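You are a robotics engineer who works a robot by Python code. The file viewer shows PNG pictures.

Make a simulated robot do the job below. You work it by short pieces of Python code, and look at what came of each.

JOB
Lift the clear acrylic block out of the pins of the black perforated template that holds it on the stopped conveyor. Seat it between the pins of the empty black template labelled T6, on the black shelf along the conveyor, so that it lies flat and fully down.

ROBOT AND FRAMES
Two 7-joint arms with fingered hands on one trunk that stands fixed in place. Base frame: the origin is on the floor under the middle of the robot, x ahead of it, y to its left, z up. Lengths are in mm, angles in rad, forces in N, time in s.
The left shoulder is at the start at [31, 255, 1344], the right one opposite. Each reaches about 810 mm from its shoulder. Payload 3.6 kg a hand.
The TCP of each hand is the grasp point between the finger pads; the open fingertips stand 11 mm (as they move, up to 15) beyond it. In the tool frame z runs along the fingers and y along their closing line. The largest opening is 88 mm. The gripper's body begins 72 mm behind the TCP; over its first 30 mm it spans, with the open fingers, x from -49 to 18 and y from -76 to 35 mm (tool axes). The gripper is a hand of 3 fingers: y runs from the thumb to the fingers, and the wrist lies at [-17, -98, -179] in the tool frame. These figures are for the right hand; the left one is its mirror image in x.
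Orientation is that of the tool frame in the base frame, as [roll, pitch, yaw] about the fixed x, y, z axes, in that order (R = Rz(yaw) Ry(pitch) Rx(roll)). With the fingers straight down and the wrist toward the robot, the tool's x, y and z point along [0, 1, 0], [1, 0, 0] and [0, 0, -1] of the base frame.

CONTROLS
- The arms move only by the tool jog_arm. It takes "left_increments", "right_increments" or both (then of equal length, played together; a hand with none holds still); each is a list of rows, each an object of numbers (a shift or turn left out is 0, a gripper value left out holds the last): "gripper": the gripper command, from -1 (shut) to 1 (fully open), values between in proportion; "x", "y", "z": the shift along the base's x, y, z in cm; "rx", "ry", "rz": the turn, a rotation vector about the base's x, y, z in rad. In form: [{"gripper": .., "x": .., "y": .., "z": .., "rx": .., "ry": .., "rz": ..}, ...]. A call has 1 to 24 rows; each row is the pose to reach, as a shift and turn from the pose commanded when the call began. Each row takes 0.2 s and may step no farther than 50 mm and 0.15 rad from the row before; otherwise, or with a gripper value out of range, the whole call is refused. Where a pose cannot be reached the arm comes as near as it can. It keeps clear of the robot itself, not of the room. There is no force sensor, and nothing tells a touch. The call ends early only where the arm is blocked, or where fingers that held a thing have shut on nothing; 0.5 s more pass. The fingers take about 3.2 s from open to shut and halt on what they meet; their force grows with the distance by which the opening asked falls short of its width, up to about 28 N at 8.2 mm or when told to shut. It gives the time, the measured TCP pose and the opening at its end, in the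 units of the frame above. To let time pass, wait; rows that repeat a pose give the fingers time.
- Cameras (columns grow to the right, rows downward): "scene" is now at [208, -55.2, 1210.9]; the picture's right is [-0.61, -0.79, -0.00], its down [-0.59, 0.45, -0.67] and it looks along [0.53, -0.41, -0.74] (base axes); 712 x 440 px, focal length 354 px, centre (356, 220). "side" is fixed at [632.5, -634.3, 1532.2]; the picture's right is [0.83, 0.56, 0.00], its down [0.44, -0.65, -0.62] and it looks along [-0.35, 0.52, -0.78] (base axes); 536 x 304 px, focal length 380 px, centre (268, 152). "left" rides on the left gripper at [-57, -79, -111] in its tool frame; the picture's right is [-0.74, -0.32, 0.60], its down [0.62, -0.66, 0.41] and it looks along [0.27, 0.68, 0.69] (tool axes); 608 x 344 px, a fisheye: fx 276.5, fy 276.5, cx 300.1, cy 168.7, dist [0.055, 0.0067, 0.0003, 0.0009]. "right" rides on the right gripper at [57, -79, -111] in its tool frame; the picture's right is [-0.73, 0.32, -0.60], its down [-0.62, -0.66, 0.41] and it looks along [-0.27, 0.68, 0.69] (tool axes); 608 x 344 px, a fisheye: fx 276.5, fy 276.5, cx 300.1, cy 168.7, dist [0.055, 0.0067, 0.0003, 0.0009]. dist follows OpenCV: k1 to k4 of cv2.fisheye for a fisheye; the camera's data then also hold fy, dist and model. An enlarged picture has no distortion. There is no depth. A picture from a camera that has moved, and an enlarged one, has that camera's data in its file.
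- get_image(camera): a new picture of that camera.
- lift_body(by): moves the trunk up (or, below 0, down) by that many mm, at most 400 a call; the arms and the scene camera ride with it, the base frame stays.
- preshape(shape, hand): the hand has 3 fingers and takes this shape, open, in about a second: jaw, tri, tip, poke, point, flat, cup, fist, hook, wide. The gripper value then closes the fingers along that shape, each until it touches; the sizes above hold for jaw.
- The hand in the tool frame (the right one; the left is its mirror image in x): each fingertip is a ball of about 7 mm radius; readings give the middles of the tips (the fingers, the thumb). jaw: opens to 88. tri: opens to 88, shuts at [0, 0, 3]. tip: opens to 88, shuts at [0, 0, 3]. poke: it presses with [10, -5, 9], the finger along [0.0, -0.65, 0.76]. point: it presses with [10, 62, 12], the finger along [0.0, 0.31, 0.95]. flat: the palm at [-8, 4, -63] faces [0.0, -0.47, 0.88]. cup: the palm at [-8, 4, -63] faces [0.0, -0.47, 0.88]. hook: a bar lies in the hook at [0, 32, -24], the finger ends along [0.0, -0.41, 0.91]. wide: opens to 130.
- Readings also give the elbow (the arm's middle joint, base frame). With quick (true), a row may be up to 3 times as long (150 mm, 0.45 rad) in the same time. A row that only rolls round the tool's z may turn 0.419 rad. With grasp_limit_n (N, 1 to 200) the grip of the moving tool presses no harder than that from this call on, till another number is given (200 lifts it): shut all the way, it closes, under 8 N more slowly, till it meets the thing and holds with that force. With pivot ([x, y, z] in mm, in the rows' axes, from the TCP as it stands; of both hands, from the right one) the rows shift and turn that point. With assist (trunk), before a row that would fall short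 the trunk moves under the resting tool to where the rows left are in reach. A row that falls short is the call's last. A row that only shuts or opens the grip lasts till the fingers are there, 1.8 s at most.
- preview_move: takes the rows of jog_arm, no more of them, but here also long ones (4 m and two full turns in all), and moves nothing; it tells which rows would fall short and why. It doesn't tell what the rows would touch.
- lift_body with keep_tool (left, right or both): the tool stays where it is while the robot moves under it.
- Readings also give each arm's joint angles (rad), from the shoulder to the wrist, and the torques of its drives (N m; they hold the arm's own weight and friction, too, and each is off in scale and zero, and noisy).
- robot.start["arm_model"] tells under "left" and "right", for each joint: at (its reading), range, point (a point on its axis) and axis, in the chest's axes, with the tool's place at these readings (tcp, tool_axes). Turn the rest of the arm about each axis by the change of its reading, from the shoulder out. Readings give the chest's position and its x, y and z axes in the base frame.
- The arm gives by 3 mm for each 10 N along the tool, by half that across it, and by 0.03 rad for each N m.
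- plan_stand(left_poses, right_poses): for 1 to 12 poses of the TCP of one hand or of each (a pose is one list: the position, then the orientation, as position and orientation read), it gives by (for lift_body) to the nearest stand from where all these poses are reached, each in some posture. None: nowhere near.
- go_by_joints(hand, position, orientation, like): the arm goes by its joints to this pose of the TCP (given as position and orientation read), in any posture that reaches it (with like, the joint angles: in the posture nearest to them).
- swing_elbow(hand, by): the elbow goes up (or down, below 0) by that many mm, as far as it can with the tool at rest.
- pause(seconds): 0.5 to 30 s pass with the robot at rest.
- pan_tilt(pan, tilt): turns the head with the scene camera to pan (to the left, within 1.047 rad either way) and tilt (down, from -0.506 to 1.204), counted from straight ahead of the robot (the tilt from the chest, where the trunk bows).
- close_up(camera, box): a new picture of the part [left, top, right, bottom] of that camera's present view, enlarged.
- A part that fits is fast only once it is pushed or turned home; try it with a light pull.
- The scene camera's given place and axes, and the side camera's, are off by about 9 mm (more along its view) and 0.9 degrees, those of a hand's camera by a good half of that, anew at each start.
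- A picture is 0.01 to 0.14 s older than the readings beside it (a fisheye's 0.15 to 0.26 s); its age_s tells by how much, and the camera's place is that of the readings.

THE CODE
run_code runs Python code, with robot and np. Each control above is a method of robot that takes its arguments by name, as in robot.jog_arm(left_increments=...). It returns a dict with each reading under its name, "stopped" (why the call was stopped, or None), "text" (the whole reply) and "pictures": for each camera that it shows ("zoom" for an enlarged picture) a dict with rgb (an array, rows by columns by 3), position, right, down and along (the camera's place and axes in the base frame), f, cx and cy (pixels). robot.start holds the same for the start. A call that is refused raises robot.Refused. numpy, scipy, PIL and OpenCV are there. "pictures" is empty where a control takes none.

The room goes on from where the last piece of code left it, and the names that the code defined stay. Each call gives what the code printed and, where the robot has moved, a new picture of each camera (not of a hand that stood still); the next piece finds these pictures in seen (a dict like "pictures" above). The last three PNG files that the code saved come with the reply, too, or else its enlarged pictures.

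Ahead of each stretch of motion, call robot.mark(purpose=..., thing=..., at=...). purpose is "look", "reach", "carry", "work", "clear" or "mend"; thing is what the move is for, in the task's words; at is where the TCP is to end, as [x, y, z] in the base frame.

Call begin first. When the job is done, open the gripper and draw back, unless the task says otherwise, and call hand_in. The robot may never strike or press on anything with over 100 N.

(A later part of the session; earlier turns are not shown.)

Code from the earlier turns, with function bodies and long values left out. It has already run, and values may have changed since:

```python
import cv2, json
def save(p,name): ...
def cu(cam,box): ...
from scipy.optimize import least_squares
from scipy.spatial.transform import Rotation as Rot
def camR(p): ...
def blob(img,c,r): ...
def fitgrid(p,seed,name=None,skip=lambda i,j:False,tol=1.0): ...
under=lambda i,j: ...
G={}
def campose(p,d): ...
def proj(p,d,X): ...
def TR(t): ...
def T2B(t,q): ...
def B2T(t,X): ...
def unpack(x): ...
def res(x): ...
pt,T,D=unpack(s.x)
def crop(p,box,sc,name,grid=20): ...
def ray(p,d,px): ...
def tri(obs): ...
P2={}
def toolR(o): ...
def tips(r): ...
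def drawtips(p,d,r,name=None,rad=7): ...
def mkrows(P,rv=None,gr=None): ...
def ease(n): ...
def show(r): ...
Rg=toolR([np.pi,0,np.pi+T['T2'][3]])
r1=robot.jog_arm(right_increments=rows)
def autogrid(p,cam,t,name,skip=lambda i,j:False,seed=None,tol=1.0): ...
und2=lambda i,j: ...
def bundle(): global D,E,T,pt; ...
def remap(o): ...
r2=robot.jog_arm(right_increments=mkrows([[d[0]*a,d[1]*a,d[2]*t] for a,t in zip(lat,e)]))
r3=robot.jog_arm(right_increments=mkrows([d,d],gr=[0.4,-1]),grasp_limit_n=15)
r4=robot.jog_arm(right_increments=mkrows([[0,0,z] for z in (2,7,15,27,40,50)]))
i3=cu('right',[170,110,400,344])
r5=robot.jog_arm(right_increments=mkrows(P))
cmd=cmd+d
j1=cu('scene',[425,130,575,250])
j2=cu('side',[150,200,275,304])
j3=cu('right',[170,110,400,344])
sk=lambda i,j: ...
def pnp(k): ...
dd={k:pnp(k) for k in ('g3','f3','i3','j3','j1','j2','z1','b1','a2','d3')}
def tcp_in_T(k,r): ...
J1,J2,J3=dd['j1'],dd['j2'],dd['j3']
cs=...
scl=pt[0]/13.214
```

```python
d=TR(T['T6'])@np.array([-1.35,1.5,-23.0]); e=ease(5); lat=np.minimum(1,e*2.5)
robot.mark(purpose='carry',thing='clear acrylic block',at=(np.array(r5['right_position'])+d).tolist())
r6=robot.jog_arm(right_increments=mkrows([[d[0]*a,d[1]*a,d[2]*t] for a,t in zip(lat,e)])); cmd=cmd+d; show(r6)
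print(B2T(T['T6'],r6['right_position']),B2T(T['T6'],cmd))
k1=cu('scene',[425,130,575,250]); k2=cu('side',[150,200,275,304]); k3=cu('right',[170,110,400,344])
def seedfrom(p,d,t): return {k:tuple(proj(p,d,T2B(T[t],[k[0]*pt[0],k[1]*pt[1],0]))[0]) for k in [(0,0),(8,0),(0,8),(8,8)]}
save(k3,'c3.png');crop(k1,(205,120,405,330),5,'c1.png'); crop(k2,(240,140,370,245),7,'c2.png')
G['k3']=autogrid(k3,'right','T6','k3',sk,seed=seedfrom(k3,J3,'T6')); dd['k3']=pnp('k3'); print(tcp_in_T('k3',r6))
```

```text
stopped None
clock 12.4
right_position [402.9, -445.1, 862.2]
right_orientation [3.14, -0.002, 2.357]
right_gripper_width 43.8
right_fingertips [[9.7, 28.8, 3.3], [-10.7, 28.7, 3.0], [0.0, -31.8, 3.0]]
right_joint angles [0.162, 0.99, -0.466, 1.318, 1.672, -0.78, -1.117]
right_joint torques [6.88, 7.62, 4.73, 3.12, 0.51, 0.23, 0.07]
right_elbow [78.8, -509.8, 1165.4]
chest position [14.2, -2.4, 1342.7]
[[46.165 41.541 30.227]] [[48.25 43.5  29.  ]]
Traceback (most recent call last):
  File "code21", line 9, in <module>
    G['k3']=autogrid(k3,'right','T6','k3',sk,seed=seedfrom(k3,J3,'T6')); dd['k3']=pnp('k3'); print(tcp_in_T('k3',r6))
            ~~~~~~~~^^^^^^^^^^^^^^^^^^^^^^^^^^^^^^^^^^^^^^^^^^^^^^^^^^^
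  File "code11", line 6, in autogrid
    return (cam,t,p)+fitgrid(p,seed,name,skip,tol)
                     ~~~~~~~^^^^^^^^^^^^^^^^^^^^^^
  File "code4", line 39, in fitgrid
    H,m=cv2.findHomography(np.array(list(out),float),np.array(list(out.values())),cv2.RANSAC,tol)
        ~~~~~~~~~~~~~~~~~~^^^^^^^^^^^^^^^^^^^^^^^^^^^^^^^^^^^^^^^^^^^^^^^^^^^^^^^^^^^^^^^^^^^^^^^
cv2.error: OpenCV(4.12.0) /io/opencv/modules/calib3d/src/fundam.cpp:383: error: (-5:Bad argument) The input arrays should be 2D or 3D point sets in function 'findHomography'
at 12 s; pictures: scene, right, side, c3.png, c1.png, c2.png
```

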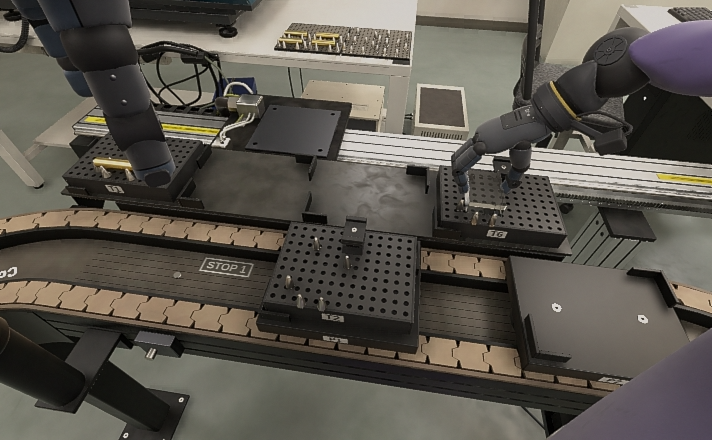

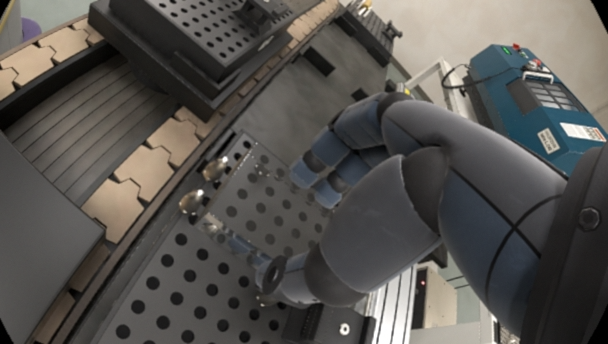

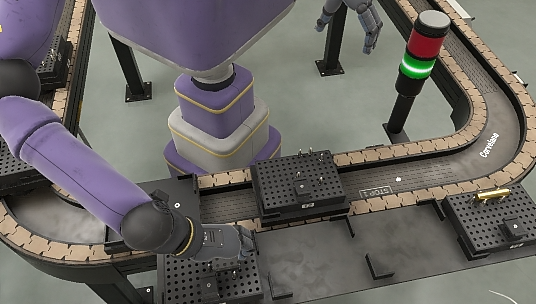

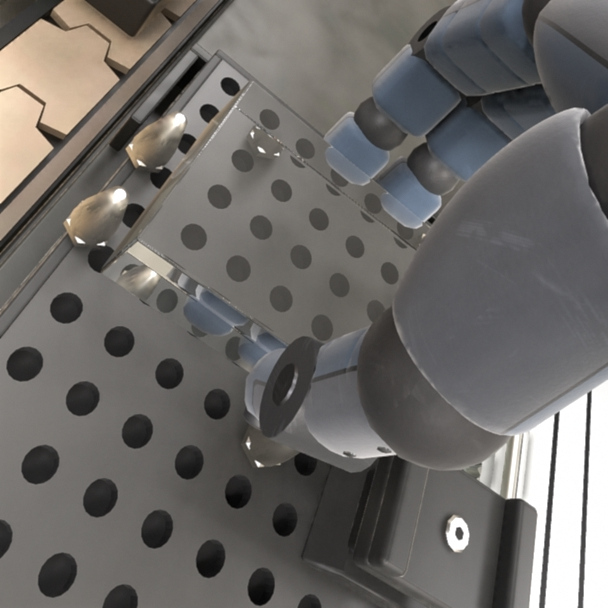

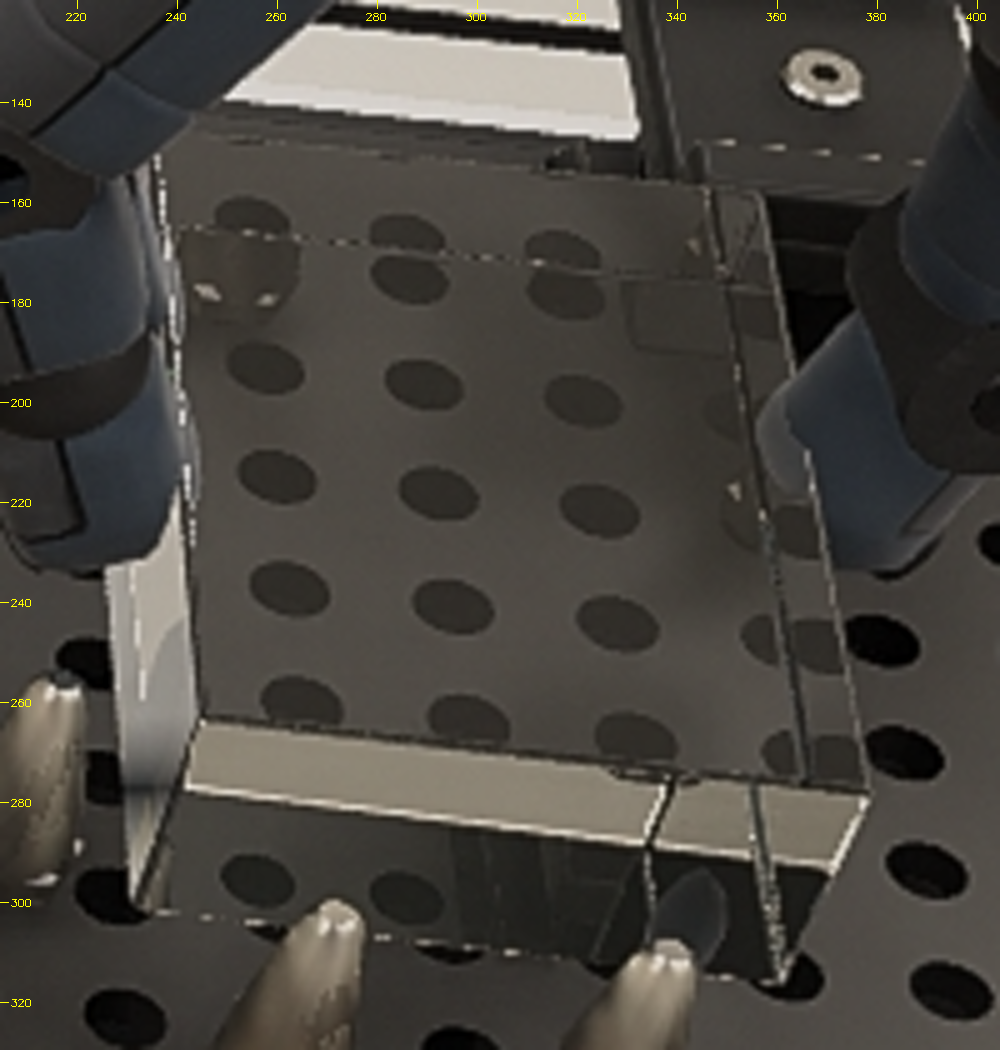

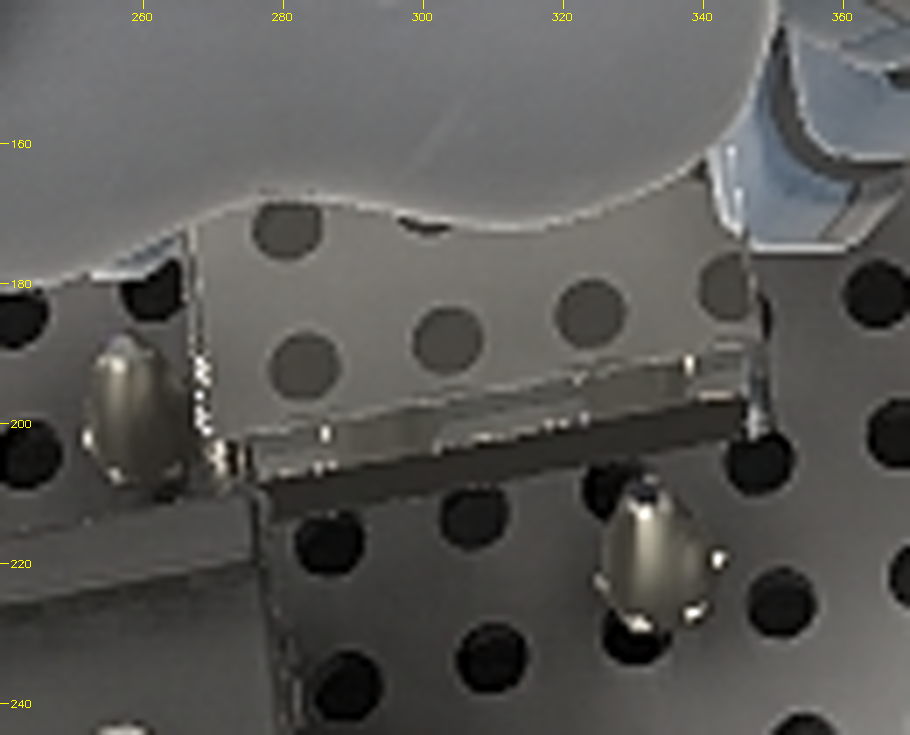

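```python
G['k3']=autogrid(k3,'right','T6','k3',sk,seed={(0,0):(230,86),(6,0):(66,307),(7,0):(24,363),(6,3):(217,403),(8,1):(40,464),(8,5):(261,585),(7,5):(285,519)}); dd['k3']=pnp('k3'); print(tcp_in_T('k3',r6))
G['k1']=autogrid(k1,'scene','T6','k1',lambda i,j:(2<=i<=7 and j>=1),seed=seedfrom(k1,J1,'T6')); K1=pnp('k1'); K3=dd['k3']
cs={'top_nearL':[(k1,K1,(245,263.5)),(k3,K3,(251,81))],
'top_nearR':[(k1,K1,(378.5,278)),(k3,K3,(138.5,240))],
'bot_nearR':[(k1,K1,(361,316)),(k3,K3,(101.5,273))],
'bot_nearL':[(k1,K1,(231.5,301.5)),(k3,K3,(211.5,119.5))],
'top_farL':[(k1,K1,(235.5,146.5)),(k2,J2,(348,188))],
'top_farR':[(k1,K1,(357,158)),(k2,J2,(269,202.5))]}
for k,o in cs.items():
    X,e=tri(o); print(k,B2T(T['T6'],X)[0],e,(P2[k]*scl if k in P2 else ''))
```

```text
k3 13 rms 0.16
k3 cam in template [127.153 -11.959 141.009] rot [-1.094 -2.047  0.13 ] rms 0.15
(array([47.586, 41.696, 31.69 ]), array([-0.002,  0.003,  0.002]))
k1 58 rms 0.09
k1 cam in template [ -88.441 -370.304  382.177] rot [-2.402 -0.181  0.048] rms 0.07
top_nearL [24.36   0.386 33.19 ] [0.058 0.058] [24.713  0.7   22.097]
top_nearR [74.072  0.428 33.279] [0.038 0.038] [74.622  0.746 22.127]
bot_nearR [74.259  0.556 11.968] [0.088 0.088] [74.538  0.653  0.419]
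bot_nearL [24.368  0.195 12.201] [0.056 0.056] 
top_farL [25.057 70.145 33.306] [0.186 0.186] [24.5   70.261 22.074]
top_farR [74.38  70.13  33.864] [0.225 0.225] [74.587 69.953 22.693]
at 12 s; pictures: none, as the robot has not moved
```

```python
d=TR(T['T6'])@np.array([0.4,0.1,-12.6])
robot.mark(purpose='carry',thing='clear acrylic block',at=(np.array(r6['right_position'])+d).tolist())
r7=robot.jog_arm(right_increments=mkrows([d*t for t in (0.3,0.62,0.86,1)])); cmd=cmd+d; show(r7)
print(B2T(T['T6'],r7['right_position']),B2T(T['T6'],cmd))
l1=cu('scene',[425,130,575,250]); l2=cu('side',[150,200,275,304]); l3=cu('right',[170,110,400,344])
def boxdraw(p,d,t,box,s,name):
    c=crop(p,box,s,name)
    for u in (24.7,74.6):
        for v in (0.6,70.1):
            for z in (0.3,22.1):
                q=(proj(p,d,T2B(T[t],[u,v,z]))[0]-box[:2]+0.5)*s
                cv2.circle(c,(int(q[0]),int(q[1])),4,(0,255,0) if z>5 else (255,0,0),1,cv2.LINE_AA)
    save(c,name)
G['l1']=autogrid(l1,'scene','T6','l1',lambda i,j:(1<=i<=7),seed=seedfrom(l1,K1,'T6')); L1=pnp('l1')
save(l3,'c3.png');boxdraw(l1,L1,'T6',(195,140,395,350),5,'c1.png'); boxdraw(l2,J2,'T6',(240,140,370,245),7,'c2.png')
```

```text
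stopped None
clock 13.4
right_position [402.6, -447.1, 850.9]
right_orientation [3.14, -0.002, 2.357]
right_gripper_width 43.8
right_fingertips [[9.7, 28.8, 3.3], [-10.7, 28.7, 3.0], [0.0, -31.8, 3.0]]
right_joint angles [0.173, 0.958, -0.466, 1.271, 1.674, -0.782, -1.157]
right_joint torques [5.32, 7.47, 4.27, 2.95, 0.46, 0.27, 0.0]
right_elbow [83.5, -501.5, 1162.2]
chest position [13.9, -2.2, 1342.8]
[[47.792 42.742 18.927]] [[48.65 43.6  16.4 ]]
l1 48 rms 0.09
l1 cam in template [ -88.524 -370.326  382.3  ] rot [-2.402 -0.181  0.048] rms 0.07
at 13 s; pictures: scene, right, side, c3.png, c1.png, c2.png
```

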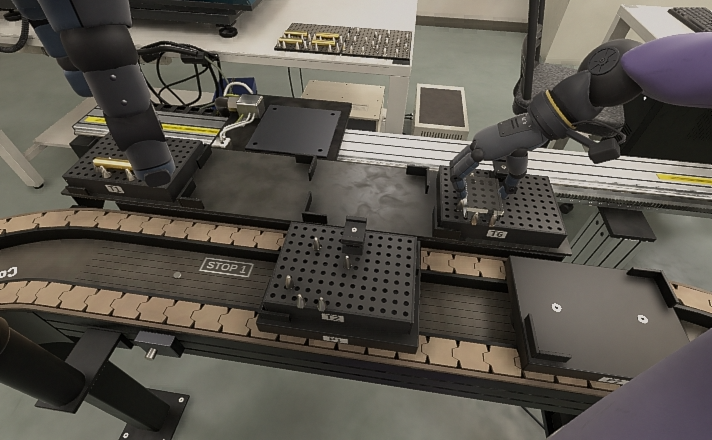

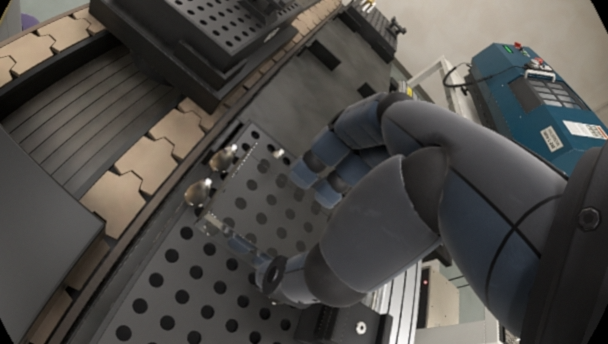

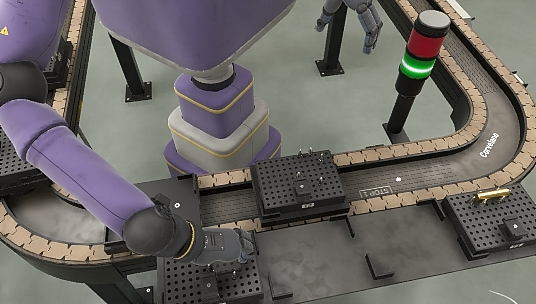

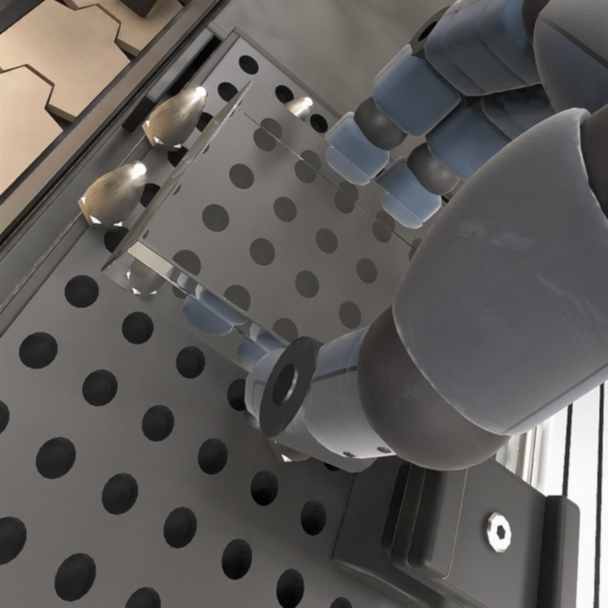

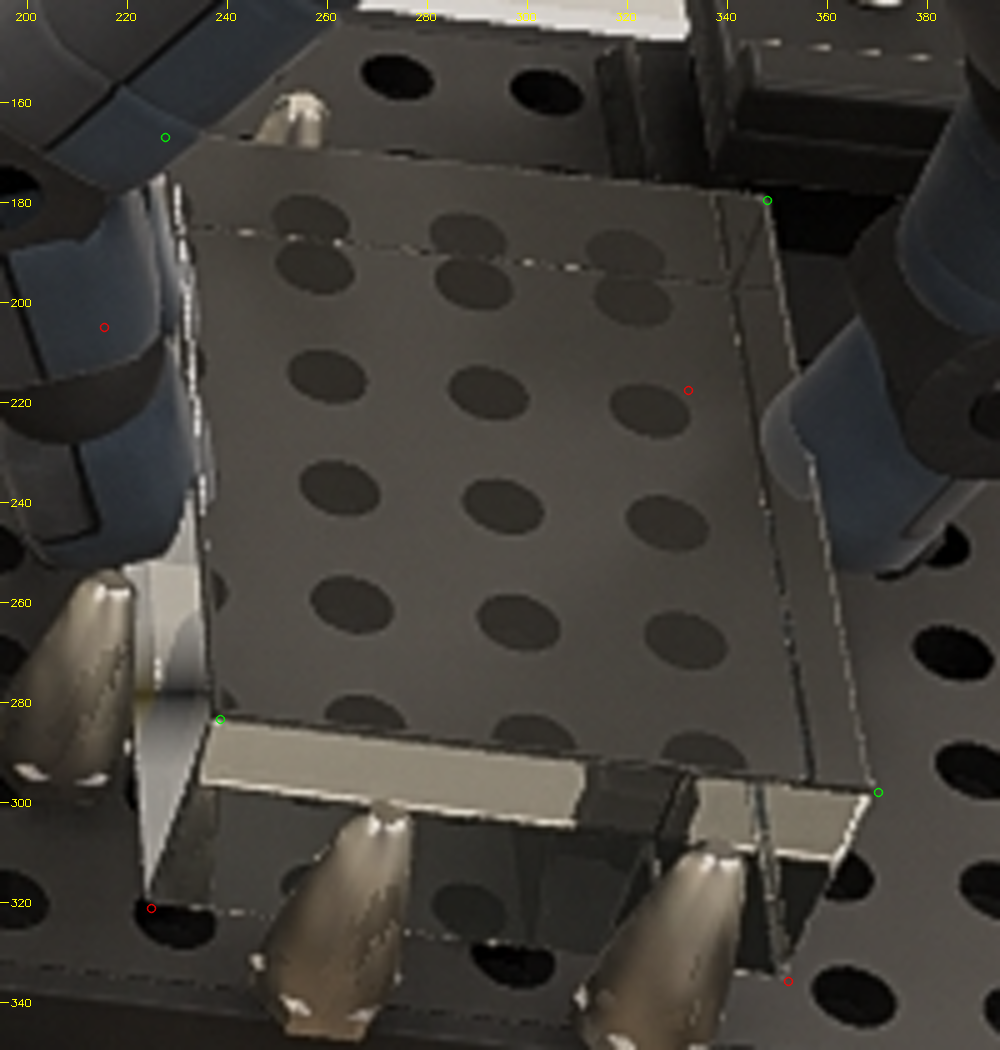

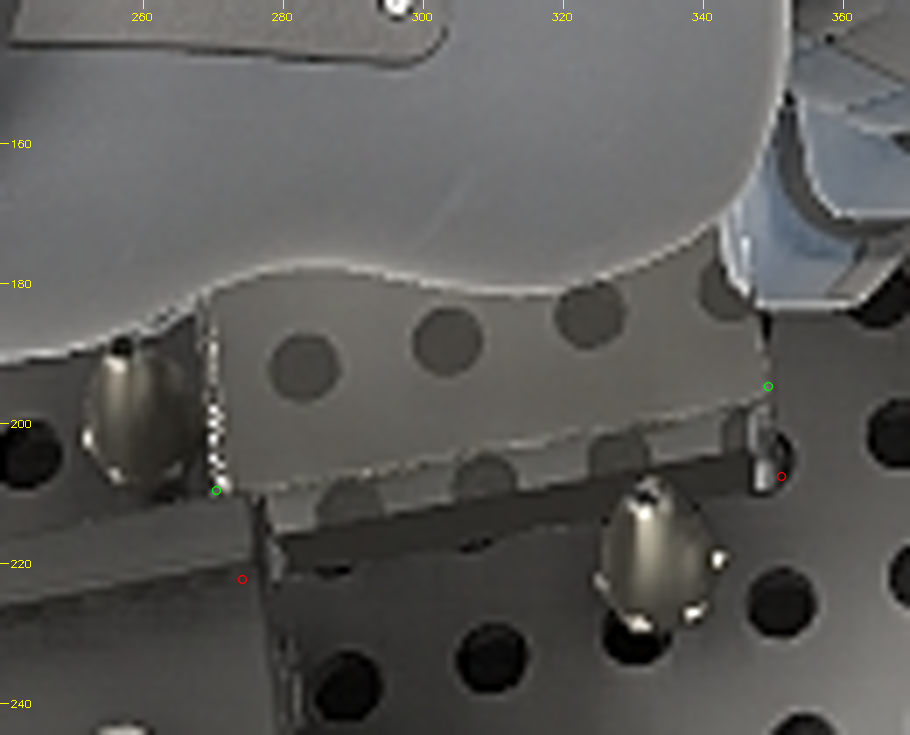

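```python
end=np.array([-45,10,135.])
robot.mark(purpose='clear',thing='clear acrylic block',at=(np.array(r7['right_position'])+end).tolist())
P=[[0,0,0],[0,0,4],[0,0,15],[0,0,34],[-4,1,60],[-15,3,88],[-29,6,113],[-40,9,129],end]
r8=robot.jog_arm(right_increments=mkrows(P,gr=[0.45,0.45,0.45,0.55,0.7,0.85,1,1,1])); cmd=cmd+end; show(r8)
m1=cu('scene',[425,130,575,250]); m2=cu('side',[150,200,275,304]); m3=cu('right',[170,150,350,330])
save(m3,'c3.png');boxdraw(m1,L1,'T6',(185,140,405,360),4,'c1.png'); boxdraw(m2,J2,'T6',(230,65,400,245),5,'c2.png')
```

```text
stopped None
clock 16.4
right_position [359.0, -435.7, 984.1]
right_orientation [3.141, -0.001, 2.357]
right_gripper_width 82.9
right_fingertips [[9.8, 51.0, 3.4], [-10.1, 51.0, 4.0], [0.1, -51.8, 1.5]]
right_joint angles [-0.229, 1.484, -0.262, 1.822, 1.876, -0.571, -0.857]
right_joint torques [4.58, 8.43, 5.35, 1.2, 0.43, 0.46, 0.1]
right_elbow [46.4, -565.9, 1301.0]
chest position [13.9, -2.6, 1342.7]
at 16 s; pictures: scene, right, side, c3.png, c1.png, c2.png
```

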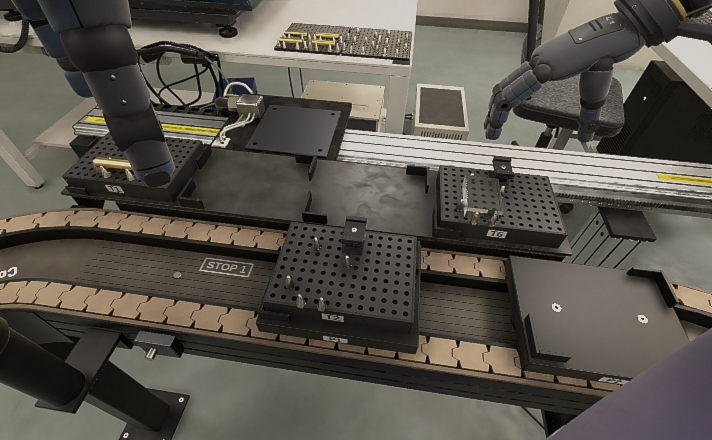

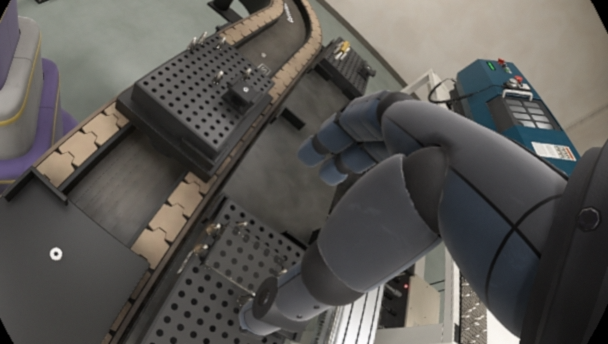

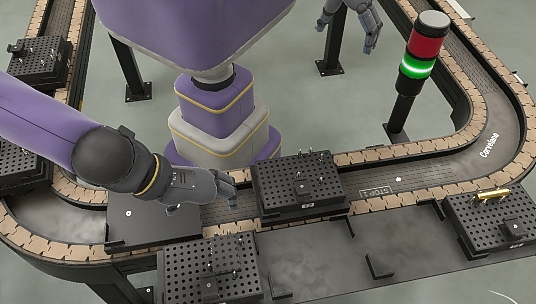

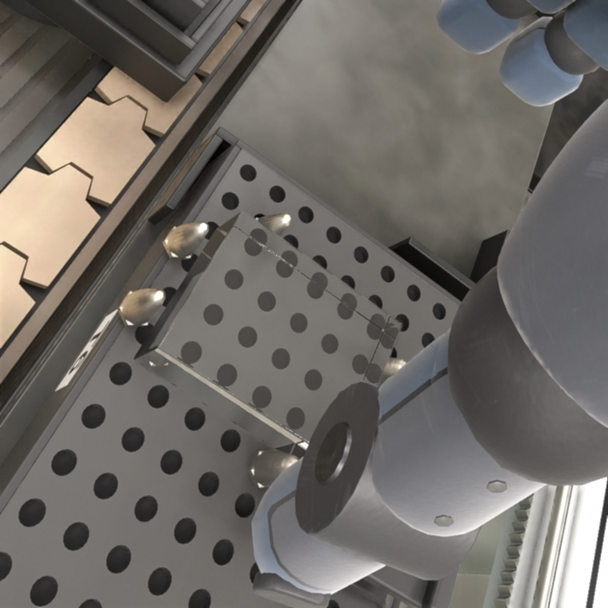

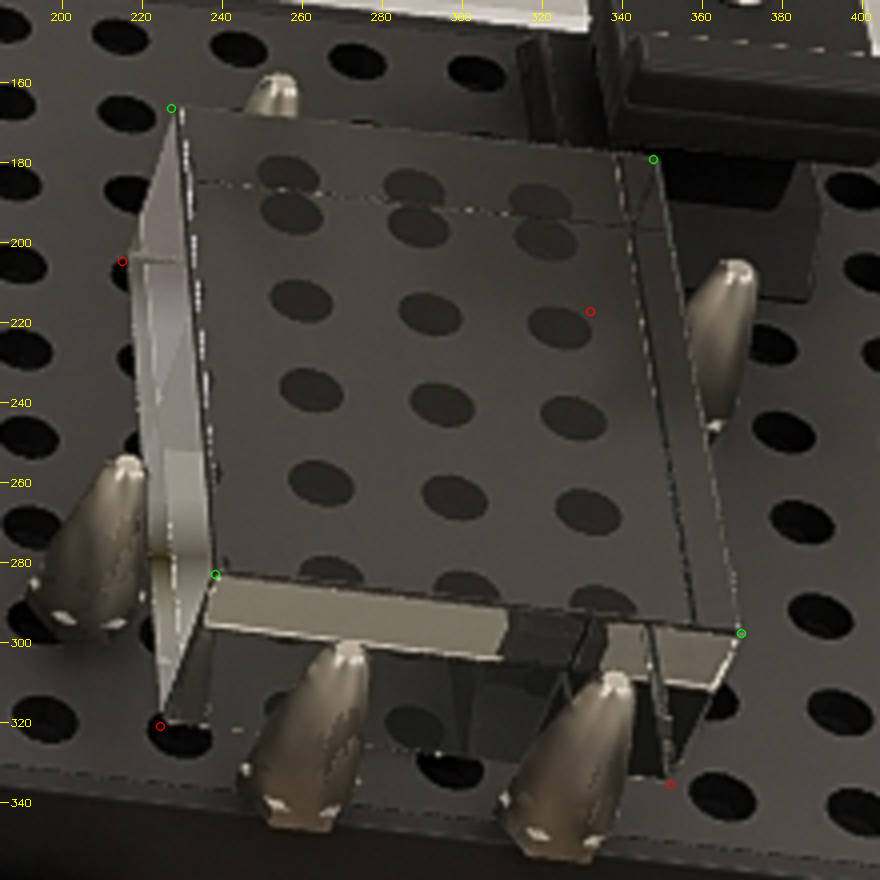

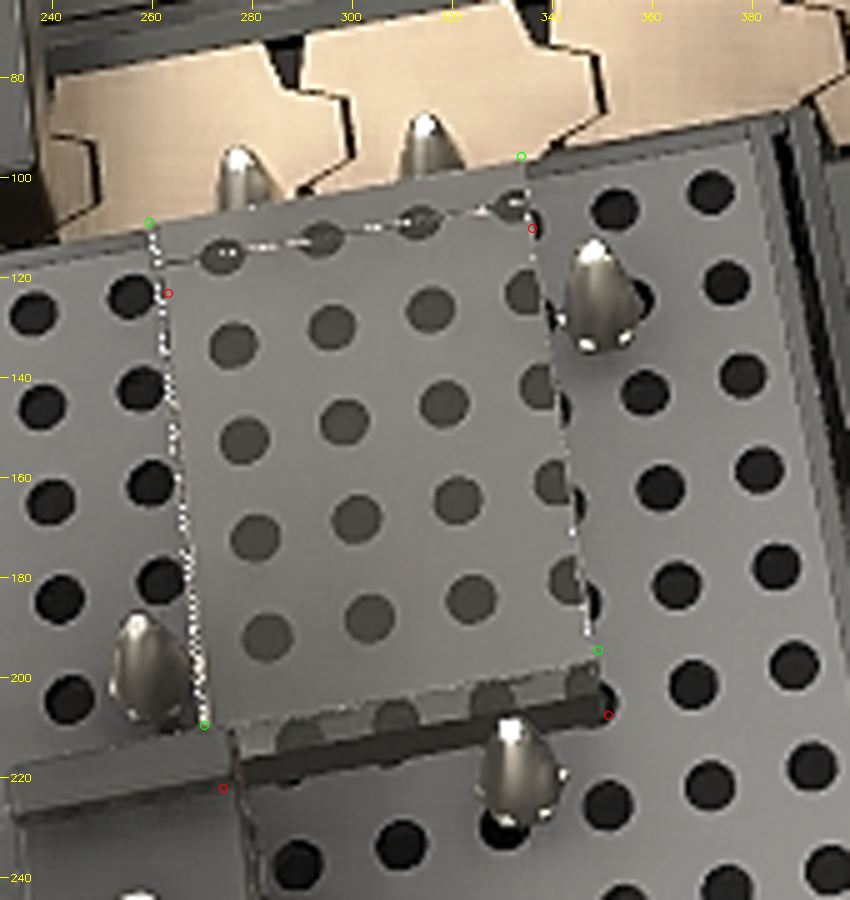

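```python
G['m1']=autogrid(m1,'scene','T6','m1',lambda i,j:(1<=i<=7),seed=seedfrom(m1,L1,'T6')); M1=pnp('m1')
cs={'top_nearL':[(m1,M1,(238.5,282.7)),(m2,J2,(334.7,96.7))],'top_nearR':[(m1,M1,(369.8,297.5)),(m2,J2,(259.7,109.5))],
'top_farL':[(m1,M1,(229.3,165.8)),(m2,J2,(348,196))],'top_farR':[(m1,M1,(349,178.5)),(m2,J2,(270.3,210.3))]}
for k,o in cs.items():
    X,e=tri(o); print(k,B2T(T['T6'],X)[0],e,P2[k]*scl)
```

```text
m1 53 rms 0.09
m1 cam in template [ -88.655 -370.243  382.194] rot [-2.402 -0.18   0.047] rms 0.07
top_nearL [24.531  1.186 21.836] [0.278 0.278] [24.713  0.7   22.097]
top_nearR [74.51   0.946 22.005] [0.047 0.047] [74.622  0.746 22.127]
top_farL [25.543 70.817 22.147] [0.069 0.069] [24.5   70.261 22.074]
top_farR [74.862 70.569 22.274] [0.165 0.165] [74.587 69.953 22.693]
at 16 s; pictures: none, as the robot has not moved
```

Request:
hand_in()

```text
Handed in.
```

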